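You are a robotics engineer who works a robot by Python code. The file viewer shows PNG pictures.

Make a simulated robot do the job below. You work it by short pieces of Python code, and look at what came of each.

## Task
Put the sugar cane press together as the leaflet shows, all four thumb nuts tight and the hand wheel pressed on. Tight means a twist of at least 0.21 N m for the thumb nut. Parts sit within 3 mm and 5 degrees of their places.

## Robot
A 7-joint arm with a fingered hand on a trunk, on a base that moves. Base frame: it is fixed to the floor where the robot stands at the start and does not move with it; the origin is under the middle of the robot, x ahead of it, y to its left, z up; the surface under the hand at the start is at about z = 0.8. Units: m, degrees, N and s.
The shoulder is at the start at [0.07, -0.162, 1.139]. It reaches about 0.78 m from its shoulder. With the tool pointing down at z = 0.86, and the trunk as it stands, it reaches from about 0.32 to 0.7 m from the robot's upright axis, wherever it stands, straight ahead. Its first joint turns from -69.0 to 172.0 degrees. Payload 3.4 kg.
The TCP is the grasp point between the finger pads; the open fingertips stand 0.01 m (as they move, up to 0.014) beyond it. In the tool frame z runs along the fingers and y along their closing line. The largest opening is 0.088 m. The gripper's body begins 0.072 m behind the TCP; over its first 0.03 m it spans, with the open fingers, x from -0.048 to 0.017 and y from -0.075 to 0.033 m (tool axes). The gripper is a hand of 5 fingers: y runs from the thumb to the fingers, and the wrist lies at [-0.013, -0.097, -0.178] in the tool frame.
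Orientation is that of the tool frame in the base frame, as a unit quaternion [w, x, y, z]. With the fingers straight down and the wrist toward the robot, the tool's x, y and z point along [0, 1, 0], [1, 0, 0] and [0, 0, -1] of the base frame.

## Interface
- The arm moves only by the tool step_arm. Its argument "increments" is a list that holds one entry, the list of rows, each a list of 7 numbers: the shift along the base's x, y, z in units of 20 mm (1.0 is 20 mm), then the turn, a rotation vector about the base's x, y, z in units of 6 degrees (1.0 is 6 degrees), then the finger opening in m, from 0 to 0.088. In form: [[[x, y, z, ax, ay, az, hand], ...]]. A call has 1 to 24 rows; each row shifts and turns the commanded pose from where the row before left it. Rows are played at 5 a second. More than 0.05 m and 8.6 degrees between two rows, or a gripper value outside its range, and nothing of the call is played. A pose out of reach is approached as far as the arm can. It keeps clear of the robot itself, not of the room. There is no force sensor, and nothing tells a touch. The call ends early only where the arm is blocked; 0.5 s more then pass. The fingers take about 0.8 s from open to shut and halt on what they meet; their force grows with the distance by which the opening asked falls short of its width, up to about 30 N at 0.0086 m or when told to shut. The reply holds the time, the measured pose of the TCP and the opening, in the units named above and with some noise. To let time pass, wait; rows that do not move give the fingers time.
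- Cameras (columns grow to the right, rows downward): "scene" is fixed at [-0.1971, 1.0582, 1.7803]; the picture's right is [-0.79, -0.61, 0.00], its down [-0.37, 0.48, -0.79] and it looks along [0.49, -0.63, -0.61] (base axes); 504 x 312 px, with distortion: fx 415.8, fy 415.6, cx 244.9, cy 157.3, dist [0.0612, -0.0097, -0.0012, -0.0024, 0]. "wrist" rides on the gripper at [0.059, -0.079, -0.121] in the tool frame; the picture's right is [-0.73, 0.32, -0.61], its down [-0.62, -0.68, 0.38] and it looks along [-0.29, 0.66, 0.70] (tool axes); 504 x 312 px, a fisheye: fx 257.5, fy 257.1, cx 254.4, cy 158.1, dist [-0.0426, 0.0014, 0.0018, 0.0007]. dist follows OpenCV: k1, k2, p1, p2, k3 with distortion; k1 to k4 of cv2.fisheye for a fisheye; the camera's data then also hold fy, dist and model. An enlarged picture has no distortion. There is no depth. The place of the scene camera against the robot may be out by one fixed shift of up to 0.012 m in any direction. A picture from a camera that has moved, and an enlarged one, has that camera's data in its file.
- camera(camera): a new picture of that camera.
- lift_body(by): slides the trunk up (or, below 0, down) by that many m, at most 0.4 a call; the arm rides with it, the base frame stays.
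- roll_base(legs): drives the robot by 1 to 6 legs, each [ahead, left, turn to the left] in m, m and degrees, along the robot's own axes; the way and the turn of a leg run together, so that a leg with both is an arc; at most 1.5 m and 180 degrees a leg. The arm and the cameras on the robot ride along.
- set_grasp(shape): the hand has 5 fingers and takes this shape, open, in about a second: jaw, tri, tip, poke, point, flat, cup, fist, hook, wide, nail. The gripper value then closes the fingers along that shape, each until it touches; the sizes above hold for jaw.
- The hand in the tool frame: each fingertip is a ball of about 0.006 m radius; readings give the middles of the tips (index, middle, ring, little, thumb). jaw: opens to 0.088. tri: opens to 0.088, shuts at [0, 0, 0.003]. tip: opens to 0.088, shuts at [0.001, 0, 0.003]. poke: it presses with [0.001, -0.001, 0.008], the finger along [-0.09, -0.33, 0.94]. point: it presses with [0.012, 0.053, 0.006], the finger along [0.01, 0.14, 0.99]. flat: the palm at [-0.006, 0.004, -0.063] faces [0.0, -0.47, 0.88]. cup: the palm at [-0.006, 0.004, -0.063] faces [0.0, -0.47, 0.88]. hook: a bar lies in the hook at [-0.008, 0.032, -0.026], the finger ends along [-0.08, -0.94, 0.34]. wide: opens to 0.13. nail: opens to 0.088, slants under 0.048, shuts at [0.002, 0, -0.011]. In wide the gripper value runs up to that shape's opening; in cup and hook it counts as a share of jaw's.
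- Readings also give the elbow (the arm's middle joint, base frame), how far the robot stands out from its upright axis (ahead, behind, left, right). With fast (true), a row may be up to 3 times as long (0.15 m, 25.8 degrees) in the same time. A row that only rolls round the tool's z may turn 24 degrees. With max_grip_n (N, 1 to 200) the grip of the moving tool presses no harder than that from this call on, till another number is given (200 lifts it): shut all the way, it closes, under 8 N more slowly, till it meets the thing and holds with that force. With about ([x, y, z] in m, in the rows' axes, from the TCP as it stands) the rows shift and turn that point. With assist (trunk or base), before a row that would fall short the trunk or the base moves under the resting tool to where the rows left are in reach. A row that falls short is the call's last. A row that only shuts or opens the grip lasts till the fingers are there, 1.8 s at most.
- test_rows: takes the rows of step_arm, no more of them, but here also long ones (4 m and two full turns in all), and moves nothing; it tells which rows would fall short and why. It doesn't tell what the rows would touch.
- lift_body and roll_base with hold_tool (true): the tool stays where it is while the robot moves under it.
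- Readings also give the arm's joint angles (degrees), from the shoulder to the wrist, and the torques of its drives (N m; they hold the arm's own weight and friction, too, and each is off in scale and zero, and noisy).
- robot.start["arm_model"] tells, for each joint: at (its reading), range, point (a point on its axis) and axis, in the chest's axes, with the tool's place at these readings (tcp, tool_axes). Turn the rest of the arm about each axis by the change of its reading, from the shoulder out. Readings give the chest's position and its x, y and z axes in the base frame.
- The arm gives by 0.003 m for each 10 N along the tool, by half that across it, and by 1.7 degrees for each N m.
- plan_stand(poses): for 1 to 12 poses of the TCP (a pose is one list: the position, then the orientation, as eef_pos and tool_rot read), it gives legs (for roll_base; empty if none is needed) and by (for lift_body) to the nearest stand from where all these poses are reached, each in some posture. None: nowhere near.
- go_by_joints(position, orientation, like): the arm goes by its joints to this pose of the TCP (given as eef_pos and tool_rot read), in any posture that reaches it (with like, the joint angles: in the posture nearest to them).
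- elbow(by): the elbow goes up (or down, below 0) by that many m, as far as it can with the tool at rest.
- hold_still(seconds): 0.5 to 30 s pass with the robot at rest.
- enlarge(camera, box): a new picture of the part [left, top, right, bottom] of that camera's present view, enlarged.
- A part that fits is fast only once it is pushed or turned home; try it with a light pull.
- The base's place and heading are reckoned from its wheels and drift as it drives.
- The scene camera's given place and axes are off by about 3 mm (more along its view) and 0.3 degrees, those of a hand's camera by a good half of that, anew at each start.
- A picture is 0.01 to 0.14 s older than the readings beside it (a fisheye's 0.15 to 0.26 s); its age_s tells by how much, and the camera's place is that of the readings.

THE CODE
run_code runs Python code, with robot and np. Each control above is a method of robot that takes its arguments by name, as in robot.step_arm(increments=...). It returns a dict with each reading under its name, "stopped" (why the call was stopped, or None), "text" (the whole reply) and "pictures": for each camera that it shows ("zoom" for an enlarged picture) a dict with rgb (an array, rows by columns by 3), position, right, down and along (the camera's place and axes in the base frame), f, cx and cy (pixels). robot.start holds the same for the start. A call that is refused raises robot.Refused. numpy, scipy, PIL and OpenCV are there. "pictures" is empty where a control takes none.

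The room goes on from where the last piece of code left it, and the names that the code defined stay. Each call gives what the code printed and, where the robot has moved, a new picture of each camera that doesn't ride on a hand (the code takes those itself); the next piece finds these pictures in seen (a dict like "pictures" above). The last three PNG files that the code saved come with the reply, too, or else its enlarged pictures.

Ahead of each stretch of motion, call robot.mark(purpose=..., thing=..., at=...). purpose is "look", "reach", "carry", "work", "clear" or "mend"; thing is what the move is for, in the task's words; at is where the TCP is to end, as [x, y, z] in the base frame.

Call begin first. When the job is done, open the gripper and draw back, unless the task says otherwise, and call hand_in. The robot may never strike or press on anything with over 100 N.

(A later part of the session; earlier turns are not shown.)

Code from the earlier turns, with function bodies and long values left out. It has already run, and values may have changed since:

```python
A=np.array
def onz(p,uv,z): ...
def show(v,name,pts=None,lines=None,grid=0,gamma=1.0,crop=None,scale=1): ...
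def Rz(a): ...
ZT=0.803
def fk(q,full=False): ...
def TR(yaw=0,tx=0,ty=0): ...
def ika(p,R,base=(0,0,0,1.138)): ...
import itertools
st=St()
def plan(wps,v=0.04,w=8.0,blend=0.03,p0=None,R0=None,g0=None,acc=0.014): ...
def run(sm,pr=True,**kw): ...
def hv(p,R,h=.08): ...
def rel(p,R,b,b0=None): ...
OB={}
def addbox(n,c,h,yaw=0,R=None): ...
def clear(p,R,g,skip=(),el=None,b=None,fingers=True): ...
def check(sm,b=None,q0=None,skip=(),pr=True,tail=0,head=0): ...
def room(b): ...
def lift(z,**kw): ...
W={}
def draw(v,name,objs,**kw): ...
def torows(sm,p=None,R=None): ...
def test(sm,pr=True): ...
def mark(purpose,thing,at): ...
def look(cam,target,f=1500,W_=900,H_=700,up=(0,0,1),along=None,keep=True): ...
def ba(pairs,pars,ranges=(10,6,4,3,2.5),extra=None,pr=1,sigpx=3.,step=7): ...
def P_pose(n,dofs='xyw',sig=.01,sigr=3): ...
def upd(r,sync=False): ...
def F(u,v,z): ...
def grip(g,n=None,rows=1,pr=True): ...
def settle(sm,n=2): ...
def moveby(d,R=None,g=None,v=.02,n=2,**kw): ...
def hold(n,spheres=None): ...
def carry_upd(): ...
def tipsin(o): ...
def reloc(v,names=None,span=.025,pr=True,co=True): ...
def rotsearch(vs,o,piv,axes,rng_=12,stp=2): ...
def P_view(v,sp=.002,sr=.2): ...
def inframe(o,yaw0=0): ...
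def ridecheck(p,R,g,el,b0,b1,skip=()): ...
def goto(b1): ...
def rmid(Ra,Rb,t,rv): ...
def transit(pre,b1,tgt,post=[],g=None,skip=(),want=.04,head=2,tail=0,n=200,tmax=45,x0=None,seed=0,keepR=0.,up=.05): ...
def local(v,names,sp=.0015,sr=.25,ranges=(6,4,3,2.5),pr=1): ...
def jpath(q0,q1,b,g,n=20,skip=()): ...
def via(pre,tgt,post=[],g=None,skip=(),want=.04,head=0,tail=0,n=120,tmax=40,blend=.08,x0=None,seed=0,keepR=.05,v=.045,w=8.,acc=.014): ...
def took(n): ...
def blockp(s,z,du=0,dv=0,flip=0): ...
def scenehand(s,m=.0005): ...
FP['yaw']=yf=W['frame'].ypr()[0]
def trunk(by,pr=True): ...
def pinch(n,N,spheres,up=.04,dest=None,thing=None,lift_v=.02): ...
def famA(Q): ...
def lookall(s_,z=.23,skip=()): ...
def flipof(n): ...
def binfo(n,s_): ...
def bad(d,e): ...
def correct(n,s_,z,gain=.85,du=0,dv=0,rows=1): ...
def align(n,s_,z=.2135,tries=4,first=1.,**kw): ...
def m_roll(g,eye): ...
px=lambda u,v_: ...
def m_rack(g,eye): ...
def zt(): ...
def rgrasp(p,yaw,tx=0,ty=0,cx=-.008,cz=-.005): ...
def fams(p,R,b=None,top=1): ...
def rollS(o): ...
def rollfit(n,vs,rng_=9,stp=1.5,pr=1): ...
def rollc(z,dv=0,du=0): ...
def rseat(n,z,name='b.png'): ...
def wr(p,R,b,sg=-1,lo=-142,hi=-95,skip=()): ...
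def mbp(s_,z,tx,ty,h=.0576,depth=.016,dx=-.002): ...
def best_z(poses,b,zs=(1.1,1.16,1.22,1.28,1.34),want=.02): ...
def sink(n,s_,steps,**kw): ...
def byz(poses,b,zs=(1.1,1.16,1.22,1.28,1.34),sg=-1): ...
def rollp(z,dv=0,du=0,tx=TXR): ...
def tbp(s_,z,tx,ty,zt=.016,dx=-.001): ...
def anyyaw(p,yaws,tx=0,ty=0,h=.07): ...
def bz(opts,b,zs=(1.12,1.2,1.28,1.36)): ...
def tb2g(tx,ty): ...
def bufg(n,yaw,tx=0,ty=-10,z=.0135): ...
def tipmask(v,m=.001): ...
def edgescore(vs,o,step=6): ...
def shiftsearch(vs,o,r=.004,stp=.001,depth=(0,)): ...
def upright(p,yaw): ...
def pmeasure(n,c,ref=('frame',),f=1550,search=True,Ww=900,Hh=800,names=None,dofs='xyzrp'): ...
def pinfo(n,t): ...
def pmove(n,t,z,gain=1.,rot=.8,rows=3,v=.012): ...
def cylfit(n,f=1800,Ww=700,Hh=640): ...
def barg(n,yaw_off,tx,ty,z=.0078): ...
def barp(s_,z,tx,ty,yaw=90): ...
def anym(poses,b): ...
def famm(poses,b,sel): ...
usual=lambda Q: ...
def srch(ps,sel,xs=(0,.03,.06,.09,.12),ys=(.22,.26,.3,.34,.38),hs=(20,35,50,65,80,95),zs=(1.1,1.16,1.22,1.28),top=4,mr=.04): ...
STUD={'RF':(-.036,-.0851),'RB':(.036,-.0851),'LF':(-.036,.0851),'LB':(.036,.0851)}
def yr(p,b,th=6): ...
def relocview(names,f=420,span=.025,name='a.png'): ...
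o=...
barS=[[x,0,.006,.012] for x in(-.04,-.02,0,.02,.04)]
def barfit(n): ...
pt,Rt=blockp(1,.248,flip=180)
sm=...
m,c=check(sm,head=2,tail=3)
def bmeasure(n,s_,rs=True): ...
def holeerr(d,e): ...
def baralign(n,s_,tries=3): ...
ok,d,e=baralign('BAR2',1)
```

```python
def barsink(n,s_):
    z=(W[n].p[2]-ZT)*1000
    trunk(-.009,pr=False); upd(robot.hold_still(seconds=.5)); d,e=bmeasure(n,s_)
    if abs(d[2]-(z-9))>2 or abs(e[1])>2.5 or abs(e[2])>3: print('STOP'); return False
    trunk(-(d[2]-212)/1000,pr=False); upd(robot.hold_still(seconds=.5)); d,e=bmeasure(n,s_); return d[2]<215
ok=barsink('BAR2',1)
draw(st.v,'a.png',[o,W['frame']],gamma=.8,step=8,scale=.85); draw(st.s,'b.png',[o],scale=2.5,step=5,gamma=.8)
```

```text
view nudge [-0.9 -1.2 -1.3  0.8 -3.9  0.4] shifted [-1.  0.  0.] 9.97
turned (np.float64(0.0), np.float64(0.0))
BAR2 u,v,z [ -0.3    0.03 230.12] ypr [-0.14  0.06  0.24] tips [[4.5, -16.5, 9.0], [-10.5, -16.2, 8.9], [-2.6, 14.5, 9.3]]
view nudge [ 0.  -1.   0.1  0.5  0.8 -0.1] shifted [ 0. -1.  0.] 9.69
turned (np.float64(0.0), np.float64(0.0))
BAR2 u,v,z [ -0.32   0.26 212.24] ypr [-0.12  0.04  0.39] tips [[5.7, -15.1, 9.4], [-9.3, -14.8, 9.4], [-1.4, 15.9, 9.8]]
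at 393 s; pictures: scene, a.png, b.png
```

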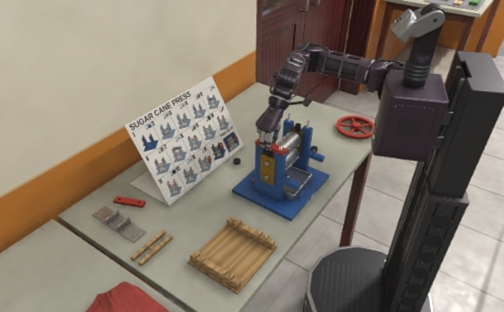

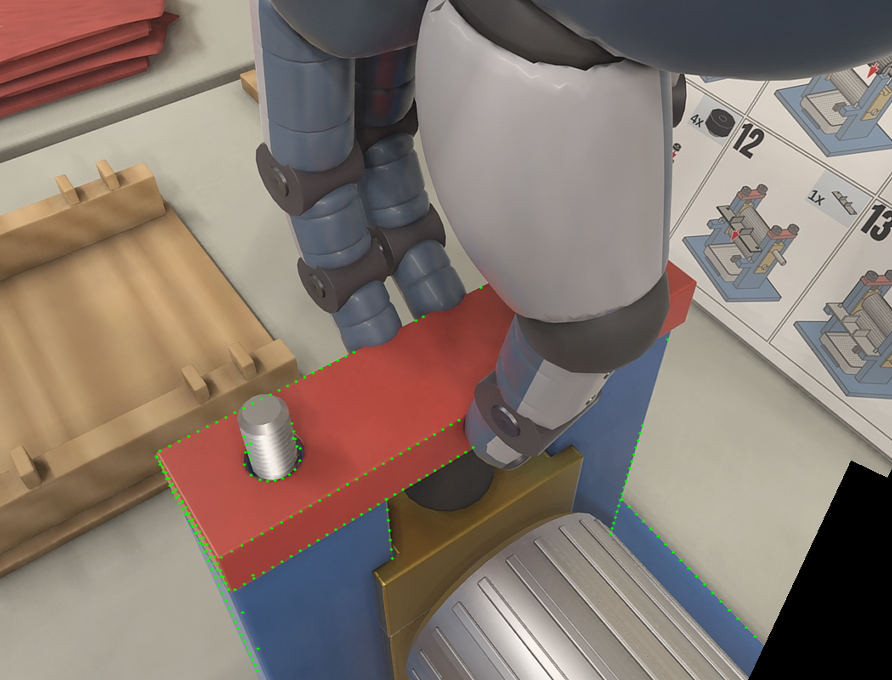

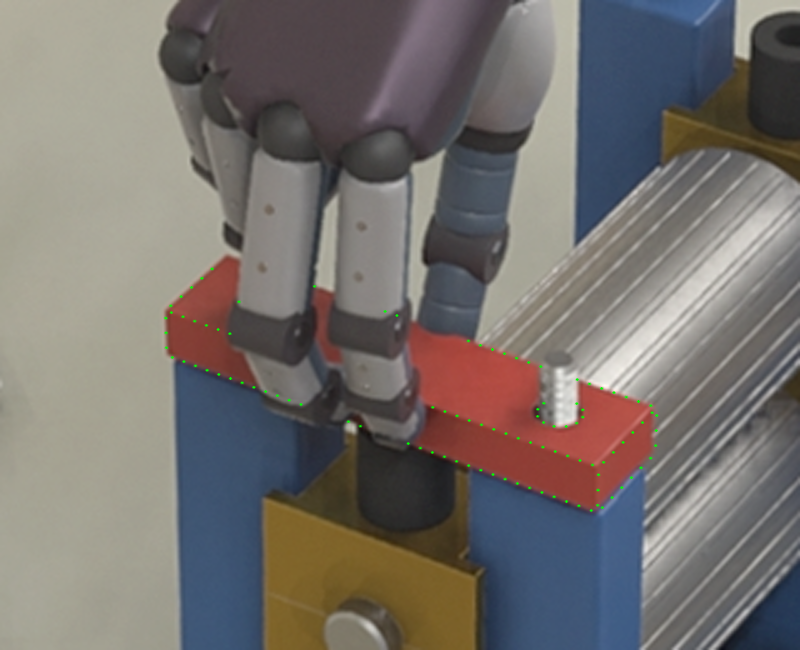

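```python
mark('clear','red bar',st.mp+[0,0,.07])
grip(.04,rows=1,pr=False); st.hn=None; st.held=np.zeros((0,4))
o.p=F(0,.0851,.21); o.R=Rz(yf+180); addbox('BAR2',F(0,.0851,.2157),[.052,.012,.0058],yf)
s=look('scene',F(0,.085,.22),f=2500,W_=320,H_=260); scenehand(s); ba([(s,W['frame'])],P_view(s,.0005,.03),ranges=(3,2.5),pr=0); draw(s,'b.png',[o],scale=2.5,step=5,gamma=.8)
for tx,ty in((0,4),(0,8),(3,10)):
    r_=srch(hv(*barg('BAR1',-90,tx,ty),.06),usual,xs=(-.04,-.02,0,.02,.04),ys=(.28,.31,.34,.37,.4),hs=(85,100,115,130),zs=(1.1,1.16,1.22),top=6); print(tx,ty,r_)
fams(*barg('BAR1',-90,0,8),b=(0,.34,100,1.12))
```

```text
0 4 [(16, (0, 0.37, 100, 1.1), 0.043), (12, (0, 0.34, 100, 1.1), 0.051), (9, (0.04, 0.31, 85, 1.22), 0.043), (8, (0, 0.31, 100, 1.1), 0.052), (7, (0, 0.37, 100, 1.16), 0.043), (5, (0.02, 0.34, 85, 1.22), 0.05)]
0 8 [(23, (0, 0.37, 100, 1.1), 0.043), (19, (0, 0.34, 100, 1.1), 0.051), (15, (0, 0.31, 100, 1.1), 0.052), (14, (0, 0.37, 100, 1.16), 0.043), (12, (-0.02, 0.37, 100, 1.1), 0.058), (11, (0.02, 0.34, 85, 1.22), 0.05)]
3 10 [(26, (0, 0.37, 100, 1.1), 0.043), (23, (0, 0.34, 100, 1.1), 0.051), (18, (0, 0.31, 100, 1.1), 0.052), (17, (0, 0.37, 100, 1.16), 0.043), (15, (0.02, 0.34, 85, 1.22), 0.05), (15, (-0.02, 0.37, 100, 1.1), 0.058)]
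   17 [ 45  56 109  47 -89 -64  67] [0.4  0.58 1.01] q3 range 92.0 132.0
   17 [132  79 129  47 140 -45 113] [0.44 0.53 1.13] q3 range 46.0 134.0
   17 [132  79 129  47 -40  45 -67] [0.44 0.53 1.13] q3 range 46.0 134.0
   17 [  45   56  109   47   91   64 -113] [0.4  0.58 1.01] q3 range 92.0 134.0
   17 [-48 101 -51  47 140 -45 113] [0.44 0.53 1.13] q3 range -134.0 -46.0
   17 [-48 101 -51  47 -40  45 -67] [0.44 0.53 1.13] q3 range -134.0 -46.0
at 395 s; pictures: scene, b.png
```

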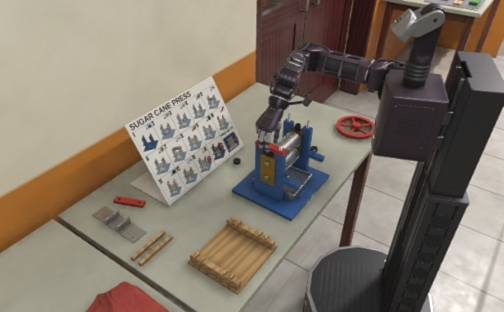

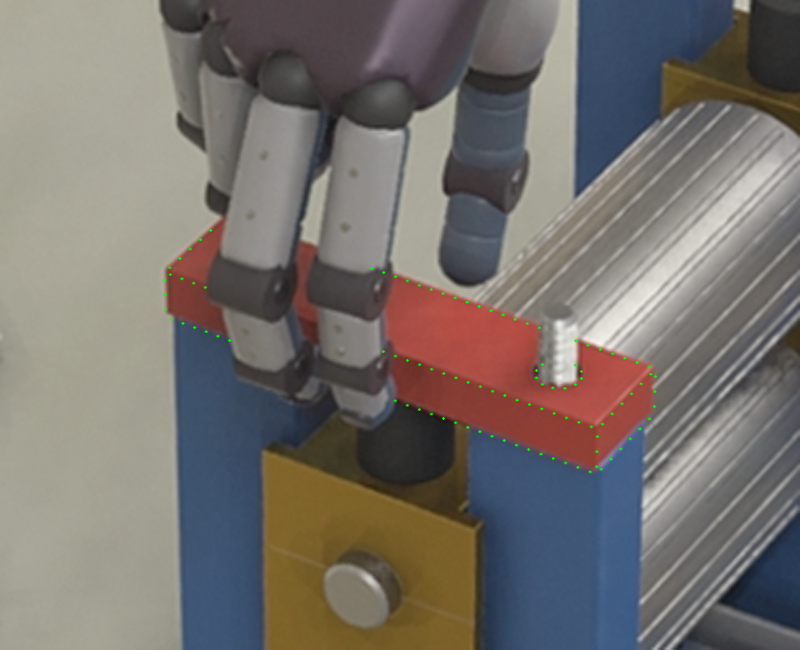

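```python
pg,Rg=barg('BAR1',-90,1,8); ph=pg+[0,0,.07]
print(clear(pg,Rg,.038,('BAR1','table')),clear(pg,Rg,.038,('BAR1','table','FT')),clear(ph,Rg,.038,('BAR1','table','FT')))
for b in((.0,.35,95,1.1),(.01,.345,90,1.1),(.02,.34,85,1.1),(.02,.34,85,1.16),(.03,.33,80,1.2)):
    print(b,round(room(b),3)); fams(pg,Rg,b)
```

```text
(0.018910622729041142, 'FT', 22) (0.030338097183413716, 'leafback', 7) (0.014900251298545246, 'leaflet', 15)
(0.0, 0.35, 95, 1.1) 0.056
   23 [  65   52  107   54 -103  -57   63] [0.4  0.6  1.02] q3 range 88.0 124.0
   20 [146  75 127  54 126 -47 119] [0.45 0.51 1.14] q3 range 121.0 130.0
   20 [146  75 127  54 -54  47 -61] [0.45 0.51 1.14] q3 range 121.0 130.0
   23 [  65   52  107   54   77   57 -117] [0.4  0.6  1.02] q3 range 88.0 127.0
   23 [-41 107 -51  54 133 -45 117] [0.45 0.52 1.14] q3 range -127.0 -50.0
   23 [-41 107 -51  54 -47  45 -63] [0.45 0.52 1.14] q3 range -127.0 -50.0
(0.01, 0.345, 90, 1.1) 0.053
   30 [  79   45  110   60 -119  -49   66] [0.41 0.61 1.05] q3 range 82.0 123.0
   11 [120  62 136  60 148 -40 114] [0.45 0.54 1.15] q3 range 134.0 142.0
   17 [108  56 130  60  -5  37 -81] [0.44 0.57 1.13] q3 range 130.0 142.0
   30 [  79   45  110   60   61   49 -114] [0.41 0.61 1.05] q3 range 82.0 128.0
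   29 [-37 108 -38  60 113 -52 128] [0.47 0.48 1.15] q3 range -124.0 -38.0
   29 [-37 108 -38  60 -67  52 -52] [0.47 0.48 1.15] q3 range -124.0 -38.0
(0.02, 0.34, 85, 1.1) 0.05
   34 [  84   37  111   64 -124  -47   68] [0.41 0.61 1.06] q3 range 78.0 123.0
   6 [113  52 138  64 158 -37 112] [0.45 0.54 1.15] q3 range 138.0 146.0
   15 [107  47 132  64  -4  36 -80] [0.44 0.56 1.14] q3 range 132.0 146.0
   34 [  84   37  111   64   56   47 -112] [0.41 0.61 1.06] q3 range 78.0 129.0
   23 [-42 109 -22  64 102 -58 135] [0.49 0.45 1.15] q3 range -42.0 -18.0
   23 [-42 109 -22  64 -78  58 -45] [0.49 0.45 1.15] q3 range -42.0 -18.0
(0.02, 0.34, 85, 1.16) 0.05
   25 [  63   35  105   56 -101  -55   70] [0.4  0.58 1.05] q3 range 75.0 133.0
   3 [ 93  51 144  56  -6  35 -74] [0.45 0.56 1.15] q3 range 144.0 144.0
   25 [  63   35  105   56   79   55 -110] [0.4  0.58 1.05] q3 range 75.0 141.0
   13 [  76   84 -121   56   79  -68  136] [0.49 0.42 1.13] q3 range -143.0 -24.0
   13 [  76   84 -121   56 -101   68  -44] [0.49 0.42 1.13] q3 range -143.0 -24.0
(0.03, 0.33, 80, 1.2) 0.051
   19 [ 53  28  92  50 -87 -62  78] [0.4  0.54 1.04] q3 range 62.0 139.0
   19 [  53   28   92   50   93   62 -102] [0.4  0.54 1.04] q3 range 62.0 143.0
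   17 [  71   72 -123   50   83  -64  138] [0.5  0.43 1.15] q3 range -143.0 -48.0
   17 [  71   72 -123   50  -97   64  -42] [0.5  0.43 1.15] q3 range -143.0 -48.0
at 395 s; pictures: none, as the robot has not moved
```

```python
ph=pg+[-.008,.018,.06]; b1=(.025,.335,82,1.2); print(room(b1),[round(famm([(p,Rg)],b1,usual)) for p in(ph,pg+[0,0,.02],pg)])
wA,b1,wB=transit([(st.p+[0,0,.06],None,.038)],b1,(ph,Rg),post=[(pg+[0,0,.02],Rg,.038),(pg,Rg,.038)],g=.038,skip=('BAR1','table'),want=.03,head=2,up=.03,n=300,tmax=80)
print([(w[0].round(3)) for w in wA+wB])
```

```text
0.05005448242254101 [7, 16, 17]
score -69.5 A [0.41 0.21 1.12] B [0.36 0.71 0.89]
no track -1.9
[array([0.381, 0.189, 1.086]), array([0.411, 0.21 , 1.123]), array([0.356, 0.709, 0.887]), array([0.723, 0.512, 0.872])]
at 395 s; pictures: none, as the robot has not moved
```

```python
p1=st.p+[0,0,.06]; Q,m,E=ika(p1,st.R,st.base); i=np.abs(Q-st.q).sum(1).argmin(); q1=Q[i]; print(q1.round(),st.base)
print(ridecheck(p1,st.R,.038,E[i],st.base,b1,()))
for h,off in((.06,[-.008,.018]),(.05,[-.012,.02])):
  ph=pg+[*off,h]; Q,m,E=ika(ph,Rg,b1); k=usual(Q)&(Q[:,5]<0); q2=Q[k][m[k].argmax()]; print(q2.round(),m[k].max())
for p,c in jpath(q1,q2,b1,.038,n=11): print(p.round(3),round(c[0],3),c[1:])
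```

```text
[101.  20. -80. 106.  90. -64.  22.] (np.float64(0.03999885490657605), np.float64(-0.09366295203669303), np.float64(24.877407317566465), np.float64(1.1497))
((0.10018211798662519, 'studLF', 20, np.float64(0.14)), np.float64(0.044))
[  90.   80. -129.   60.   76.  -74.  139.] 6.753232639435936
[  94.   78. -139.   60.   81.  -71.  140.] 7.56396823270353
[-0.027  0.775  1.137] 0.241 ('BAR2', 45)
[0.032 0.816 1.105] 0.241 ('BAR2', 45)
[0.101 0.847 1.071] 0.241 ('BAR2', 45)
[0.177 0.865 1.035] 0.241 ('BAR2', 45)
[0.261 0.868 0.999] 0.241 ('BAR2', 45)
[0.348 0.854 0.964] 0.24 ('table', 20)
[0.436 0.822 0.931] 0.184 ('table', 17)
[0.521 0.77  0.903] 0.121 ('table', 9)
[0.599 0.7   0.88 ] 0.064 ('table', 9)
[0.666 0.614 0.866] 0.025 ('FT', 9)
[0.719 0.515 0.862] 0.028 ('FT', 20)
at 395 s; pictures: none, as the robot has not moved
```

```python
def eqpath(wA,b1,wB,blend=.08):
    b0=st.base; s1=plan(wA,blend=blend); p,R,g=s1[-1]; p1,R1=rel(p,R,b0,b1); s2=plan(wB,p0=p1,R0=R1,g0=g,blend=blend)
    return s1,s2,s1+[(*rel(a,b_,b1,b0),c) for a,b_,c in s2]
def rawtest(al):
    k=int(np.ceil(len(al)/24)); s2=al[::-1][::k][::-1]; return robot.test_rows(increments=[torows(s2)])['text'].split('\n')[0]
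ph=pg+[-.01,.02,.055]
for b1 in((.025,.335,82,1.2),(.025,.335,82,1.15),(.015,.345,88,1.12),(.04,.32,75,1.22)):
    wA=[(st.p+[0,0,.06],None,.038),([.45,.05,1.12],TR(40,0,0),.038)]
    wB=[([.50,.58,1.03],TR(-5,0,4),.038),(ph+[-.03,.015,.05],Rg,.038),(ph,Rg,.038),(pg+[0,0,.02],Rg,.038),(pg,Rg,.038)]
    s1,s2,al=eqpath(wA,b1,wB); print(b1,len(s1),len(s2),s2[0][0].round(2),rawtest(al)[:260])
```

```text
(0.025, 0.335, 82, 1.2) 11 26 [0.13 0.75 1.17] would fall short: row 10, 11, 12, 13, 14, 15, 16, 17, 18, 19 (row 10: joint 4, 6 at its end (1 is at the shoulder); short by 0.053 m and 12.0 degrees; another posture of the arm reaches the last pose; with assist the robot looks for a place from which the rows
(0.025, 0.335, 82, 1.15) 11 26 [0.13 0.75 1.12] would fall short: row 10, 11, 12, 13, 14, 15, 16, 17, 18, 19 (row 10: joint 3, 4, 6 at its end (1 is at the shoulder); short by 0.011 m and 2.0 degrees; another posture of the arm reaches the last pose; with assist the robot looks for a place from which the ro
(0.015, 0.345, 88, 1.12) 11 27 [0.08 0.77 1.09] would fall short: row 9, 10, 11, 12, 13, 14, 15, 16, 17, 18, 19 (row 9: joint 4, 6 at its end (1 is at the shoulder); short by 0.021 m and 5.0 degrees; another posture of the arm reaches the last pose; with assist the robot looks for a place from which the row
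(0.04, 0.32, 75, 1.22) 11 25 [0.2  0.72 1.19] would fall short: row 10, 11, 12, 13, 14, 15, 16, 17, 18 (row 10: joint 3, 6 at its end (1 is at the shoulder); short by 0.014 m and 3.0 degrees; another posture of the arm reaches the last pose; with assist the robot looks for a place from which the rows are
at 395 s; pictures: scene
```

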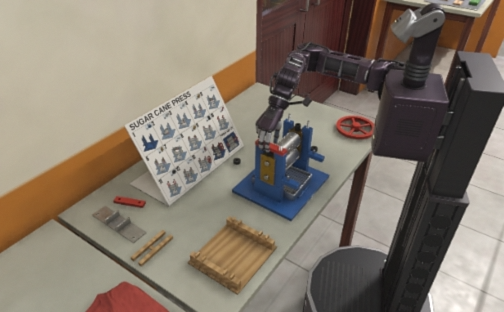

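```python
def fkpath(qs,b,g,n=10):
    out=[]; Rc=Rz(b[2]); c=A([b[0],b[1],b[3]])
    for qa,qb in zip(qs[:-1],qs[1:]):
        for t in np.linspace(0,1,n+1)[1:]:
            p,R=fk(A(qa)+(A(qb)-A(qa))*t); out.append((Rc@p+c,Rc@R,g))
    return out
def testat(b1,wB,pr=True):
    "rows that would follow the trunk and base moves, tested from here"
    p1,R1=rel(st.p,st.R,st.base,b1); s2=plan(wB,p0=p1,R0=R1,g0=st.g,blend=.04); al=[(*rel(a,b_,b1,st.base),c) for a,b_,c in s2]; t=rawtest(al)
    if pr: print(len(s2),t[:230])
    return 'every row' in t
for b1 in((.025,.335,82,1.2),(.03,.33,80,1.22),(.02,.34,85,1.17),(.04,.32,75,1.22)):
    ph=pg+[-.012,.02,.05]; Q,m,E=ika(ph,Rg,b1); k=usual(Q)&(Q[:,5]<0)
    if not k.any(): print(b1,'none'); continue
    q2=Q[k][m[k].argmax()]; print(b1,round(room(b1),3),q2.round(),m[k].max().round())
    wB=fkpath([st.q,q2],b1,.038,8)[:-1]+[(ph,Rg,.038),(pg+[0,0,.02],Rg,.038),(pg,Rg,.038)]; testat(b1,wB)
```

```text
(0.025, 0.335, 82, 1.2) 0.05 [  94.   78. -139.   60.   81.  -71.  140.] 8.0
32 every row is in reach
(0.03, 0.33, 80, 1.22) 0.051 [  83.   74. -129.   58.   80.  -70.  142.] 11.0
32 every row is in reach
(0.02, 0.34, 85, 1.17) 0.05 [  99.   87. -132.   63.   72.  -78.  137.] 3.0
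32 every row is in reach
(0.04, 0.32, 75, 1.22) 0.052 [  85.   65. -131.   58.   81.  -72.  144.] 9.0
31 every row is in reach
at 395 s; pictures: scene
```

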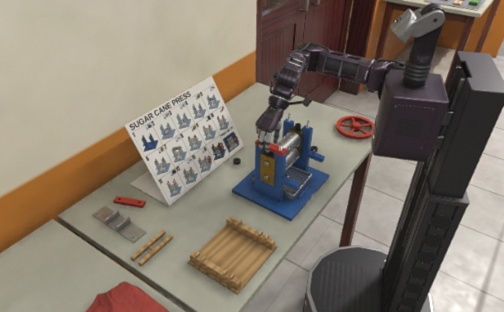

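```python
b1=(.03,.33,80,1.32); print(ridecheck(st.p,st.R,.04,st.el,st.base,b1,()))
lift(1.32); mark('reach','red bar',pg); goto(b1)
v=look('wrist',[.3,.55,.8],f=330,W_=1000,H_=760); show(v,'a.png',gamma=.85,scale=.8)
s=look('scene',[.2,.5,1.1],f=600,W_=700,H_=520); show(s,'b.png')
```

```text
((0.1561755797498426, 'studLF', 20, np.float64(0.155)), np.float64(0.045))
t 397.4 p [0.3816 0.1891 1.1955] dp [0. 0. 0.] dr [0. 0. 0.] w 0.0397 q [ 92  20 -81 109  80 -63  24] el [ 0.48 -0.15  1.33] base [ 0.041 -0.094 24.877  1.318] 
t 400.7 p [-0.0204  0.7758  1.1951] dp [0. 0. 0.] dr [0. 0. 0.] w 0.0397 q [ 92  20 -81 108  80 -63  24] el [0.3  0.66 1.33] base [ 0.032  0.335 81.577  1.318]
at 401 s; pictures: scene, a.png, b.png
```

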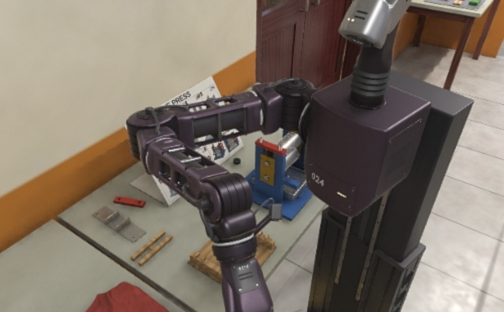

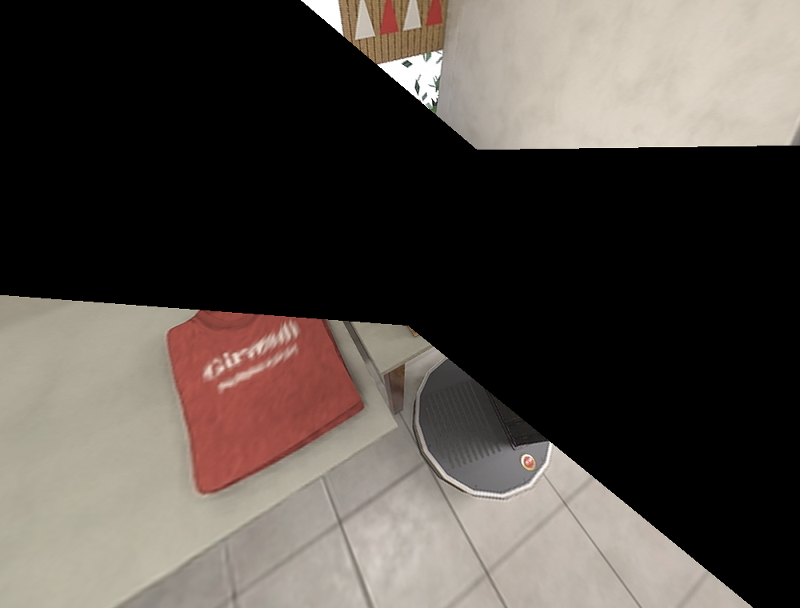

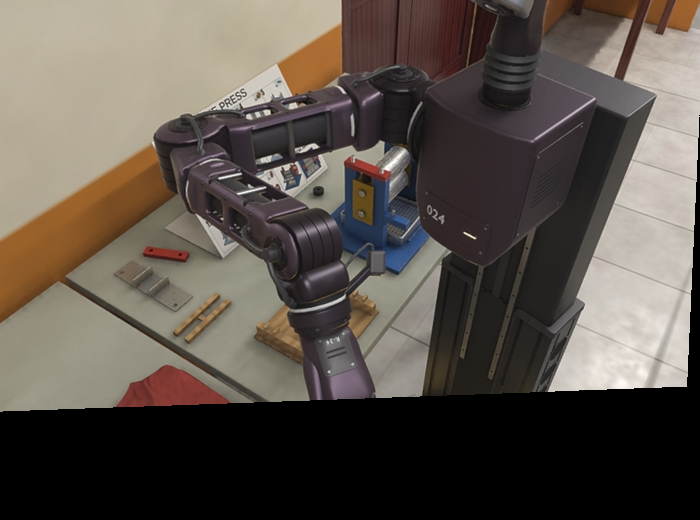

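```python
ph=pg+[-.02,.035,.05+.10]; Q,m,E=ika(ph,Rg,st.base); k=usual(Q)&(Q[:,5]<0); q2=Q[k][m[k].argmax()]; print(q2.round(),m[k].max())
wB=fkpath([st.q,q2],st.base,.038,8)[:-1]+[(ph,Rg,.038)]; sm=plan(wB,blend=.04,v=.047,w=8.4)
print(len(sm),min(clear(p,R,g) for p,R,g in sm),A([p for p,_,_ in sm]).round(2)[::4].tolist())
if test(sm):
    run(settle(sm,3))
    v=look('wrist',W['BAR1'].p+[-.03,0,0],f=500,W_=1000,H_=800); show(v,'b.png',gamma=.85,scale=.6)
    reloc(v,['BAR1','FT'],span=.03); draw(v,'a.png',[W['BAR1'],W['FT']],step=6,gamma=.85)
```

```text
[  87.   75. -133.   61.   80.  -71.  144.] 10.362747461707897
30 (0.054047594255348476, 'leaflet', 7) [[-0.02, 0.78, 1.19], [0.06, 0.82, 1.15], [0.16, 0.84, 1.1], [0.27, 0.84, 1.05], [0.4, 0.81, 1.01], [0.52, 0.75, 0.98], [0.63, 0.64, 0.96], [0.71, 0.54, 0.96]]
test(30 rows): every row is in reach
t 408.2 p [0.7116 0.5257 0.9624] dp [ 0.8 -3.7  0.4] dr [-0.   0.4  0.1] w 0.0381 q [  70   78 -109   62   72  -76  143] el [0.49 0.42 1.28] base [ 0.036  0.333 81.577  1.323] 
ba n 331 median |r| 0.43 px inl 0.97
reloc shift mm [  9.7 -31.2   0. ] deg -2.29
at 408 s; pictures: scene, b.png, a.png
```

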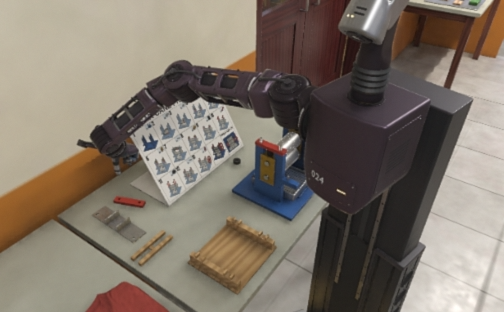

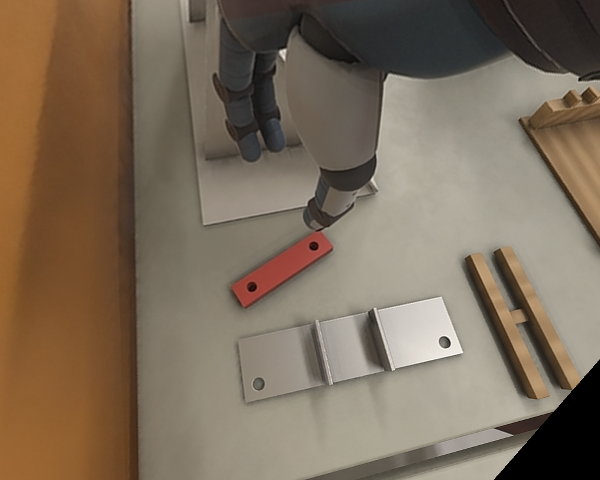

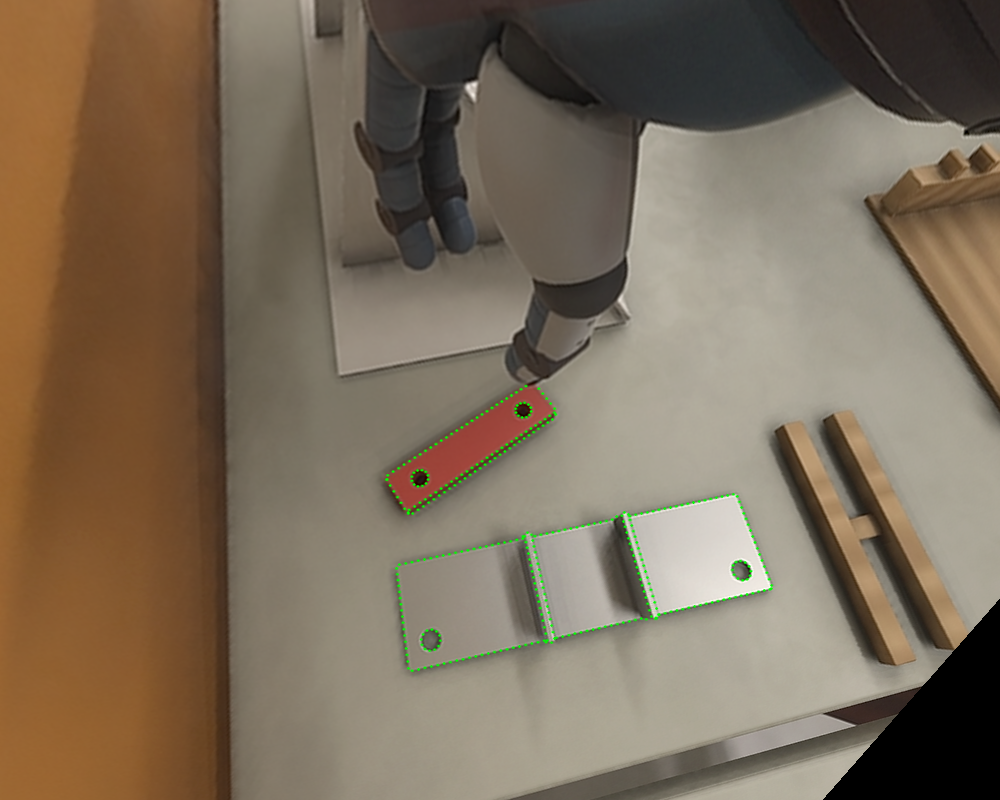

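```python
print(onz(v,[338,375],ZT).round(3),onz(v,[630,321],ZT).round(3),OB['leafback'][:2],st.base,st.mp)
for dz in(0,.03,.06,.1): print(dz,clear(st.mp-[0,0,dz],st.mR,.038,('BAR1','table','FT')))
sL=look('scene',[.7,.3,.92],f=1200,W_=700,H_=560); c,h,R=OB['leaflet']; corners=A([c+R@[0,a*h[1],b_*h[2]] for a,b_ in((1,-1),(-1,-1),(-1,1),(1,1),(1,-1))]); show(sL,'b.png',lines=[corners])
o=W['BAR1']; pg,Rg=barg('BAR1',-90,1,8); bb=st.base[:3]+(1.22,); print([famm([(p,Rg)],bb,usual) for p in(pg+[0,0,.05],pg)])
```

```text
[0.809 0.431 0.801] [0.614 0.425 0.801] (array([0.76 , 0.215, 0.9  ]), array([0.02, 0.2 , 0.1 ])) (np.float64(0.03805382042451767), np.float64(0.3287324182764343), np.float64(79.28416777223751), np.float64(1.3227)) [0.7213 0.4946 0.9624]
0 (0.018716403729783216, 'leaflet', 7)
0.03 (0.023397478593172878, 'leaflet', 7)
0.06 (0.017077776365816442, 'leaflet', 15)
0.1 (0.01649673934888475, 'leaflet', 15)
[np.float64(11.866572462310728), np.float64(17.533823200922317)]
at 408 s; pictures: b.png
```

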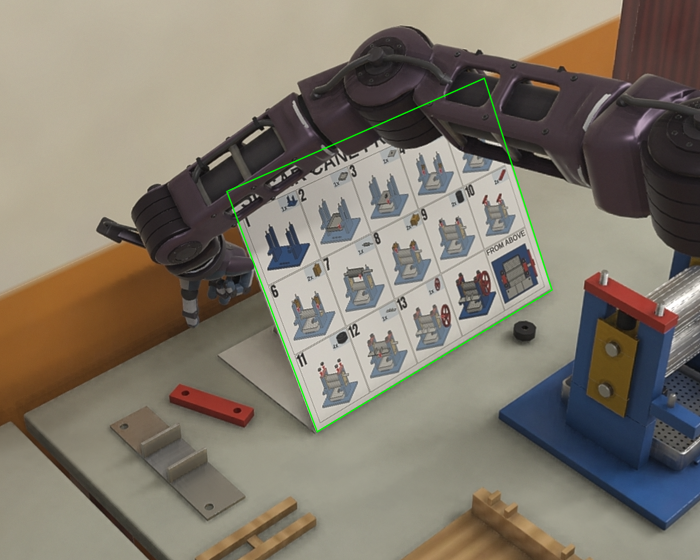

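```python
lift(st.base[3]-.10); upd(robot.hold_still(seconds=.5))
v=look('wrist',o.p+[-.01,.02,0],f=700,W_=1000,H_=800); reloc(v,['BAR1','FT'],span=.008); ba([(v,o)],P_pose('BAR1','xyw',.002,1.5),ranges=(6,4,3,2.5)); print(o)
draw(v,'a.png',[o,W['FT']],step=7,gamma=.85,scale=.8)
pg,Rg=barg('BAR1',-90,1,7,z=.008); sm=plan([(pg+[0,0,.022],Rg,.038),(pg,Rg,.038,.011)],blend=.012); print(min(clear(p,R,g,('BAR1','table')) for p,R,g in sm)); test(sm)
```

```text
t 410.1 p [0.7217 0.4938 0.8616] dp [0. 0. 0.] dr [0. 0. 0.] w 0.0381 q [  69   78 -107   62   72  -76  143] el [0.49 0.42 1.18] base [ 0.037  0.329 79.284  1.225] 
ba n 346 median |r| 0.40 px inl 0.71
reloc shift mm [1. 0. 0.] deg -0.06
ba n 137 median |r| 0.14 px inl 1.00
p=[0.7314 0.4948 0.8013] ypr=[24.64  0.    0.  ]
(0.018687595073925922, 'leaflet', 15)
test(5 rows): every row is in reach
at 411 s; pictures: scene, a.png
```

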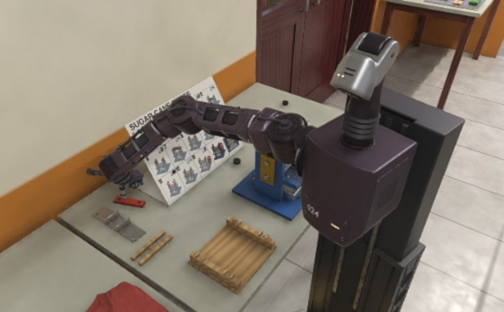

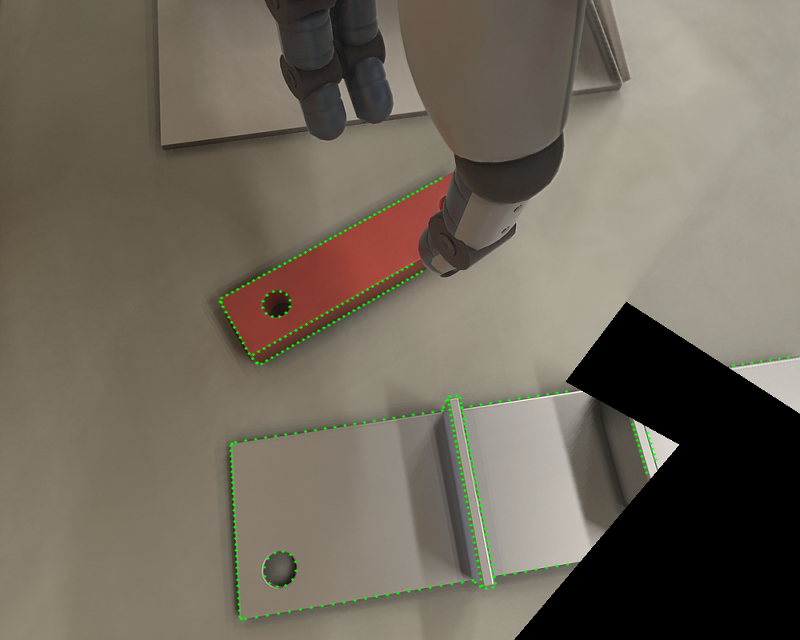

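```python
run(settle(sm,1),pr=False); print('err',((st.mp-pg)*1000).round(1),tipsin(o)[[0,1,4]].tolist())
if st.mp[2]-pg[2]>.0014: moveby([0,0,pg[2]-st.mp[2]],n=1,pr=False); print(tipsin(o)[[0,1,4]].tolist())
grip(0.,15,pr=False); took('BAR1'); hold('BAR1',barS); print('w',st.r['gripper_width'],tipsin(o)[[0,1,4]].tolist())
mark('carry','red bar',barp(-1,.211,1,7)[0])
run(settle(plan([(st.p+[0,0,.012],None,0.,.012),(st.p+[-.004,.012,.04],None,0.,.02)],blend=.008),4)); carry_upd()
barfit('BAR1'); draw(st.v,'a.png',[o],gamma=.8,step=8,scale=.9); draw(st.s,'b.png',[o],scale=2.5,step=5,gamma=.8)
```

```text
err [ 1.2 -0.5  0.1] [[9.5, -25.9, 8.9], [-7.2, -25.6, 6.8], [0.2, 24.7, 8.6]]
in hand [-2.0053  1.4134 10.7504] [178.9  -7.5  -0.4]
w 0.0186 [[7.0, -13.7, 8.4], [-6.3, -13.9, 7.2], [1.0, 16.9, 8.9]]
t 415.7 p [0.7264 0.5074 0.8537] dp [-0.7  0.8  1.4] dr [ 0.3 -0.4 -0.5] w 0.0186 q [  66   74 -105   56   72  -74  140] el [0.48 0.44 1.17] base [ 0.037  0.33  79.223  1.224] 
turned (np.float64(4.5), np.float64(-1.5))
ba n 416 median |r| 0.26 px inl 0.91
in hand [-0.8858 -0.4637 11.4525] [179.9  -5.9  -1.6]
p=[0.7267 0.5082 0.8423] ypr=[25.88 -1.55  0.73] w 0.0186 [[5.7, -15.6, 9.0], [-7.9, -16.3, 8.2], [0.4, 15.2, 9.2]]
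at 416 s; pictures: scene, a.png, b.png
```

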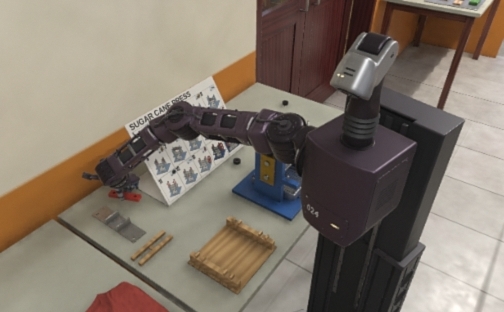

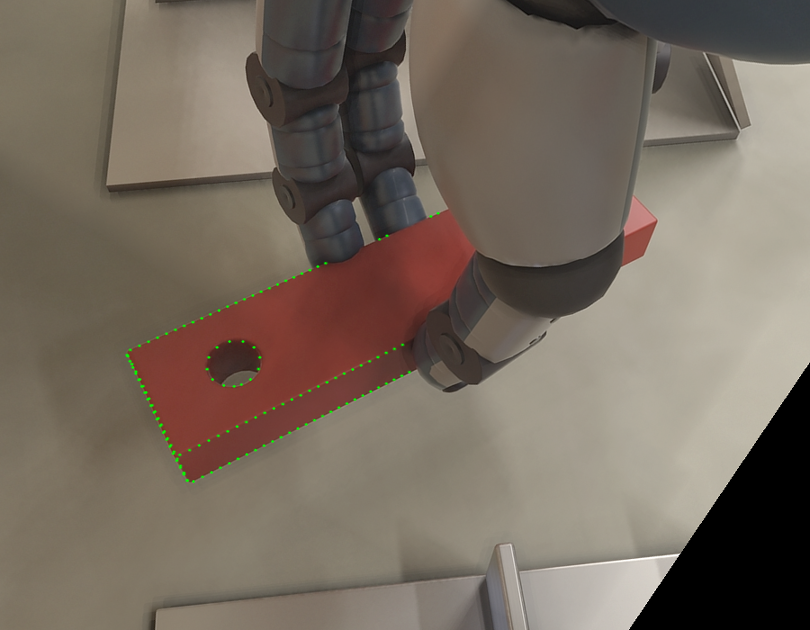

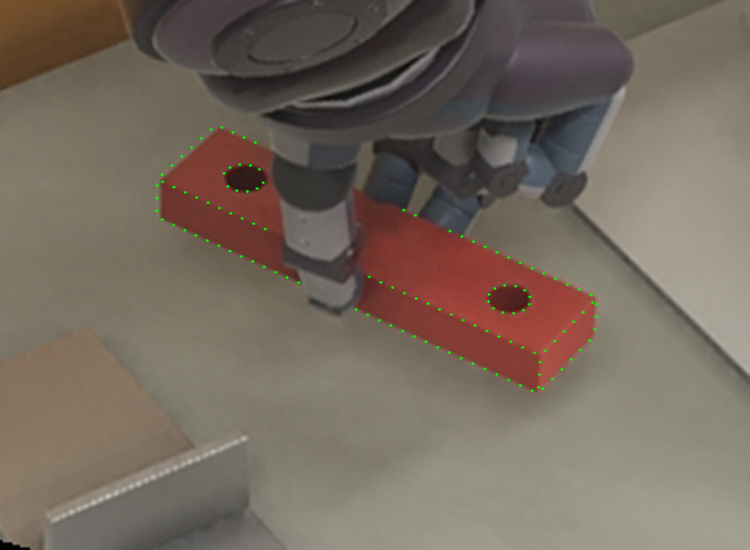

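```python
def nutm(n,b,zs=(1.16,1.24,1.32)):
    best=(-1,)
    for z in zs:
        for y in range(-60,130,30):
            ps=hv(W[n].p+[0,0,.012],TR(y),.07)
            if clear(*ps[0],.045,(n,'table'))[0]<.02: continue
            m=min(max(wr(p,R,b+(z,),-1),wr(p,R,b+(z,),1))[0] for p,R in ps); c=wr(*ps[0],b+(z,),-1)[1]
            if c>.025 or c==-1: best=max(best,(m,z,y))
    return best
for b in itertools.product((-.14,-.08,-.02),(-.1,0,.1),(10,30)):
    print(b,'barR',byz([barp(-1,z,0,6) for z in(.21,.26)],b,(1.26,1.34,1.42)),'yaw',[[a[1]-a[0] for k in STUD for a in[yr(F(*STUD[k],.235),b+(z,))]] for z in(1.3,1.42)],[(n[-1],)+nutm(n,b) for n in('nutA','nutB','nutC','nutD')])
```

```text
(-0.14, -0.1, 10) barR [28, 31, 17] yaw [[190, 150, 100, 50], [180, 140, 80, 0]] [('A', -1, 1.32, 120), ('B', 40, 1.16, 30), ('C', 45, 1.24, 60), ('D', -1)]
(-0.14, -0.1, 30) barR [32, 37, 41] yaw [[180, 180, 170, 130], [200, 190, 150, 110]] [('A', -1, 1.32, 120), ('B', 45, 1.24, 30), ('C', 43, 1.32, 30), ('D', -1)]
(-0.14, 0, 10) barR [25, 30, 30] yaw [[200, 180, 160, 130], [210, 170, 140, 100]] [('A', -1, 1.32, 120), ('B', 43, 1.16, 30), ('C', 44, 1.32, 30), ('D', -1)]
(-0.14, 0, 30) barR [26, 31, 34] yaw [[150, 160, 190, 160], [190, 190, 200, 170]] [('A', -1, 1.32, 120), ('B', 44, 1.24, 30), ('C', 41, 1.32, 60), ('D', -1)]
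(-0.14, 0.1, 10) barR [20, 24, 28] yaw [[170, 180, 200, 170], [180, 180, 200, 150]] [('A', -1, 1.32, 120), ('B', 42, 1.16, 30), ('C', 45, 1.32, 0), ('D', -1)]
(-0.14, 0.1, 30) barR [13, 26, 24] yaw [[150, 150, 180, 170], [200, 200, 190, 190]] [('A', -1, 1.32, 120), ('B', 29, 1.16, 60), ('C', 39, 1.16, 60), ('D', -1)]
(-0.08, -0.1, 10) barR [34, 37, 41] yaw [[220, 190, 120, 90], [210, 180, 100, 60]] [('A', -1, 1.32, 120), ('B', 42, 1.24, 60), ('C', 45, 1.32, 60), ('D', -1)]
(-0.08, -0.1, 30) barR [35, 39, 43] yaw [[180, 180, 190, 170], [180, 190, 180, 150]] [('A', -1, 1.32, 120), ('B', 46, 1.24, 60), ('C', 39, 1.32, 90), ('D', -1)]
(-0.08, 0, 10) barR [31, 35, 39] yaw [[230, 200, 180, 150], [180, 210, 160, 130]] [('A', -1, 1.32, 120), ('B', 47, 1.24, 30), ('C', 42, 1.32, 60), ('D', -1)]
(-0.08, 0, 30) barR [28, 33, 37] yaw [[120, 160, 210, 180], [180, 200, 200, 190]] [('A', -1, 1.32, 120), ('B', 42, 1.32, 30), ('C', 32, 1.32, 30), ('D', -1)]
(-0.08, 0.1, 10) barR [26, 30, 36] yaw [[150, 170, 230, 190], [190, 200, 220, 190]] [('A', -1, 1.32, 120), ('B', 47, 1.24, 30), ('C', 40, 1.32, 30), ('D', -1)]
(-0.08, 0.1, 30) barR [-1, -1, 29] yaw [[90, 50, 150, 170], [190, 190, 170, 180]] [('A', -1, 1.32, 120), ('B', 24, 1.32, 30), ('C', 35, 1.16, 60), ('D', -1)]
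(-0.02, -0.1, 10) barR [36, 39, 42] yaw [[230, 210, 130, 120], [190, 200, 120, 100]] [('A', 14, 1.16, -30), ('B', 45, 1.24, 60), ('C', 44, 1.32, 90), ('D', -1)]
(-0.02, -0.1, 30) barR [21, 24, 32] yaw [[110, 190, 200, 190], [150, 190, 200, 170]] [('A', 29, 1.16, -30), ('B', 46, 1.32, 60), ('C', 41, 1.32, 120), ('D', -1)]
(-0.02, 0, 10) barR [28, 31, 38] yaw [[130, 220, 180, 170], [170, 200, 170, 160]] [('A', -1, 1.32, 120), ('B', 46, 1.32, 30), ('C', 42, 1.32, 90), ('D', -1)]
(-0.02, 0, 30) barR [15, 19, 27] yaw [[90, 120, 250, 200], [160, 180, 160, 220]] [('A', 13, 1.16, -30), ('B', 40, 1.32, 60), ('C', 38, 1.32, 120), ('D', -1)]
(-0.02, 0.1, 10) barR [26, 29, 37] yaw [[120, 170, 250, 230], [180, 200, 170, 210]] [('A', -1, 1.32, 120), ('B', 43, 1.32, 30), ('C', 41, 1.32, 60), ('D', -1)]
(-0.02, 0.1, 30) barR [17, -1, -1] yaw [[70, 50, 100, 160], [90, 190, 150, 170]] [('A', -1, 1.32, 120), ('B', 37, 1.32, 60), ('C', 32, 1.24, 60), ('D', -1)]
at 416 s; pictures: none, as the robot has not moved
```

```python
for y in range(-30,150,15): print(y,[(round(c[0],3),)+c[1:] for c in[clear(W['nutD'].p+[0,0,.012],TR(y),.044,('nutD','table'))]],end=' ')
print()
def nutm(n,b,zs=(1.16,1.22,1.28),mc=.012):
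    best=(-1,)
    for z in zs:
        for y in range(-60,130,15):
            ps=hv(W[n].p+[0,0,.012],TR(y),.06)
            if clear(*ps[0],.044,(n,'table'))[0]<mc: continue
            m=min(max(wr(p,R,b+(z,),-1),wr(p,R,b+(z,),1))[0] for p,R in ps); c=max(wr(*ps[0],b+(z,),-1),wr(*ps[0],b+(z,),1))[1]
            if c>.025: best=max(best,(m,z,y))
    return best
for b in((-.04,-.08,25),(-.04,-.05,20),(-.03,-.08,22),(-.05,-.1,28),(-.02,-.06,18)):
    print(b,'barR',byz([barp(-1,z,0,6) for z in(.21,.26)],b,(1.26,1.34,1.42)),'yaw',[[yr(F(*STUD[k],.235),b+(z,)) for k in STUD] for z in(1.3,1.42)],[(n[-1],)+nutm(n,b) for n in('nutA','nutB','nutC','nutD')])
```

```text
-30 [(0.007, 'leaflet', 4)] -15 [(0.005, 'leaflet', 4)] 0 [(0.006, 'leaflet', 4)] 15 [(0.005, 'leaflet', 9)] 30 [(0.006, 'leaflet', 9)] 45 [(0.001, 'leaflet', 39)] 60 [(-0.005, 'leaflet', 39)] 75 [(-0.008, 'leaflet', 39)] 90 [(-0.009, 'leaflet', 39)] 105 [(-0.008, 'leaflet', 39)] 120 [(-0.005, 'leaflet', 39)] 135 [(0.0, 'leaflet', 39)] 
(-0.04, -0.08, 25) barR [27, 30, 38] yaw [[(60, 190), (-20, 170), (-20, 170), (-30, 150)], [(30, 190), (-20, 180), (-10, 170), (-20, 130)]] [('A', 16, 1.16, -30), ('B', 42, 1.28, 90), ('C', 39, 1.28, 105), ('D', -1)]
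(-0.04, -0.05, 20) barR [28, 32, 39] yaw [[(60, 190), (-20, 170), (-10, 170), (-30, 150)], [(20, 190), (-30, 180), (-10, 170), (-30, 140)]] [('A', 7, 1.16, -30), ('B', 50, 1.28, 60), ('C', 39, 1.28, 105), ('D', -1)]
(-0.03, -0.08, 22) barR [27, 30, 38] yaw [[(60, 190), (-40, 170), (-10, 170), (-20, 150)], [(30, 190), (-20, 180), (0, 170), (-20, 130)]] [('A', 19, 1.16, -15), ('B', 50, 1.28, 75), ('C', 43, 1.28, 105), ('D', -1)]
(-0.05, -0.1, 28) barR [30, 33, 40] yaw [[(20, 190), (-20, 170), (-20, 170), (-20, 150)], [(20, 190), (-30, 170), (-20, 160), (-30, 130)]] [('A', 15, 1.16, -15), ('B', 43, 1.28, 75), ('C', 41, 1.28, 105), ('D', -1)]
(-0.02, -0.06, 18) barR [26, 29, 36] yaw [[(60, 190), (-50, 170), (0, 180), (-10, 150)], [(30, 190), (-20, 180), (10, 170), (-10, 140)]] [('A', 18, 1.16, -30), ('B', 48, 1.28, 75), ('C', 43, 1.28, 105), ('D', -1)]
at 416 s; pictures: none, as the robot has not moved
```

```python
b1=(-.05,-.09,25,1.34); FL=180 if False else None
def barflip(n,s_,z):
    "the placing with the fingers to the left"
    return max([(blockp(s_,z,flip=f),f) for f in(0,180)],key=lambda a:a[0][1][1,1])
(pt,Rt),FL=barflip('BAR1',-1,.31); print(FL,pt)
Q,m,E=ika(pt,Rt,b1); k=usual(Q)&(Q[:,5]<0)&(Q[:,2]<-75); q2=Q[k][m[k].argmax()]; print(q2.round(),m[k].max())
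bh=st.base[:3]+(1.34,); pe,Re=rel(pt,Rt,b1,bh)
wB=fkpath([st.q,q2],bh,0.,8)[:-1]+[(pe,Re,0.)]; testat(bh,wB)
p1,R1=rel(st.p,st.R,st.base,bh); s2=plan(wB,p0=p1,R0=R1,blend=.04); print(A([p for p,_,_ in s2]).round(2)[::3].tolist(),[round(clear(p,R,.019)[0],3) for p,R,g in s2[:6]],[round(clear(st.p+[0,0,z],st.R,.019)[0],3) for z in(.02,.05,.08,.11)])
print(ridecheck(pe,Re,.019,rel(E[k][m[k].argmax()],Re,b1,bh)[0],bh,b1))
```

```text
180 [0.3872 0.0182 1.1228]
[  99.   53. -110.  113.  103.  -40.  -12.] 31.097283953978803
30 every row is in reach
[[0.72, 0.51, 0.97], [0.67, 0.57, 0.96], [0.61, 0.63, 0.96], [0.55, 0.68, 0.97], [0.49, 0.71, 0.99], [0.43, 0.74, 1.01], [0.37, 0.75, 1.04], [0.32, 0.76, 1.06], [0.26, 0.76, 1.09], [0.22, 0.75, 1.12]] [0.041, 0.056, 0.076, 0.098, 0.111, 0.115] [0.028, 0.027, 0.03, 0.035]
((0.06799999999999985, 'studRF', 43, np.float64(0.194)), np.float64(0.053))
at 416 s; pictures: scene
```

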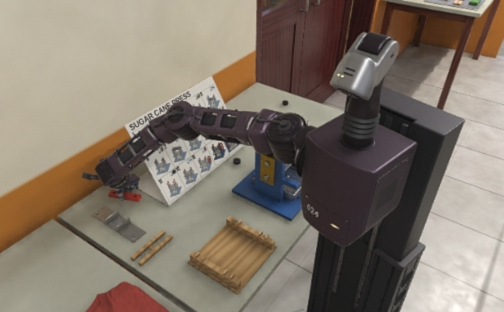

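```python
lift(1.34); sm=plan(wB,blend=.04,v=.045,w=8,acc=.011); assert test(sm); run(sm)
print(st.mp[2],st.base); goto(b1[:3]+(st.base[3],)); upd(robot.hold_still(seconds=.5)); carry_upd()
v=look('wrist',F(0,0,.15),f=520,W_=1000,H_=850); names=['frame','R2','BAR2','TB2','buf2','nutD']; reloc(v,names,span=.035)
draw(v,'a.png',[W[k] for k in names+['BAR1']],gamma=.8,step=7); print(inframe(W['BAR1']) if False else binfo('BAR1',-1))
```

```text
t 417.6 p [0.7269 0.5076 0.9688] dp [0. 0. 0.] dr [0. 0. 0.] w 0.0186 q [  69   75 -109   57   73  -74  141] el [0.49 0.44 1.29] base [ 0.039  0.331 79.223  1.336] 
test(31 rows): every row is in reach
t 425.4 p [0.2051 0.7484 1.1228] dp [-0.1  0.3  0. ] dr [0.2 0.3 0.2] w 0.0186 q [ 83  55 -88 114  96 -52  -9] el [0.45 0.54 1.31] base [ 0.038  0.332 79.223  1.334] 
1.122776602124593 (np.float64(0.03800252555721393), np.float64(0.33236980473349265), np.float64(79.22331102883258), np.float64(1.3344))
t 428.7 p [0.3891 0.0015 1.1237] dp [0. 0. 0.] dr [0. 0. 0.] w 0.0178 q [ 83  55 -88 114  96 -52  -9] el [ 0.39 -0.33  1.31] base [-0.048 -0.097 23.923  1.334] 
ba n 579 median |r| 0.56 px inl 0.85
reloc shift mm [-1.2 15.1  0. ] deg 1.48
BAR1 u,v,z [  2.33  -0.3  310.88] ypr [ 0.6  -0.37  0.29] tips [[5.7, -15.6, 9.0], [-6.7, -15.1, 7.2], [0.4, 15.2, 9.2]]
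(array([  2.3289,  -0.3021, 310.8839]), array([ 0.6044, -0.3722,  0.2883]))
at 429 s; pictures: scene, a.png
```

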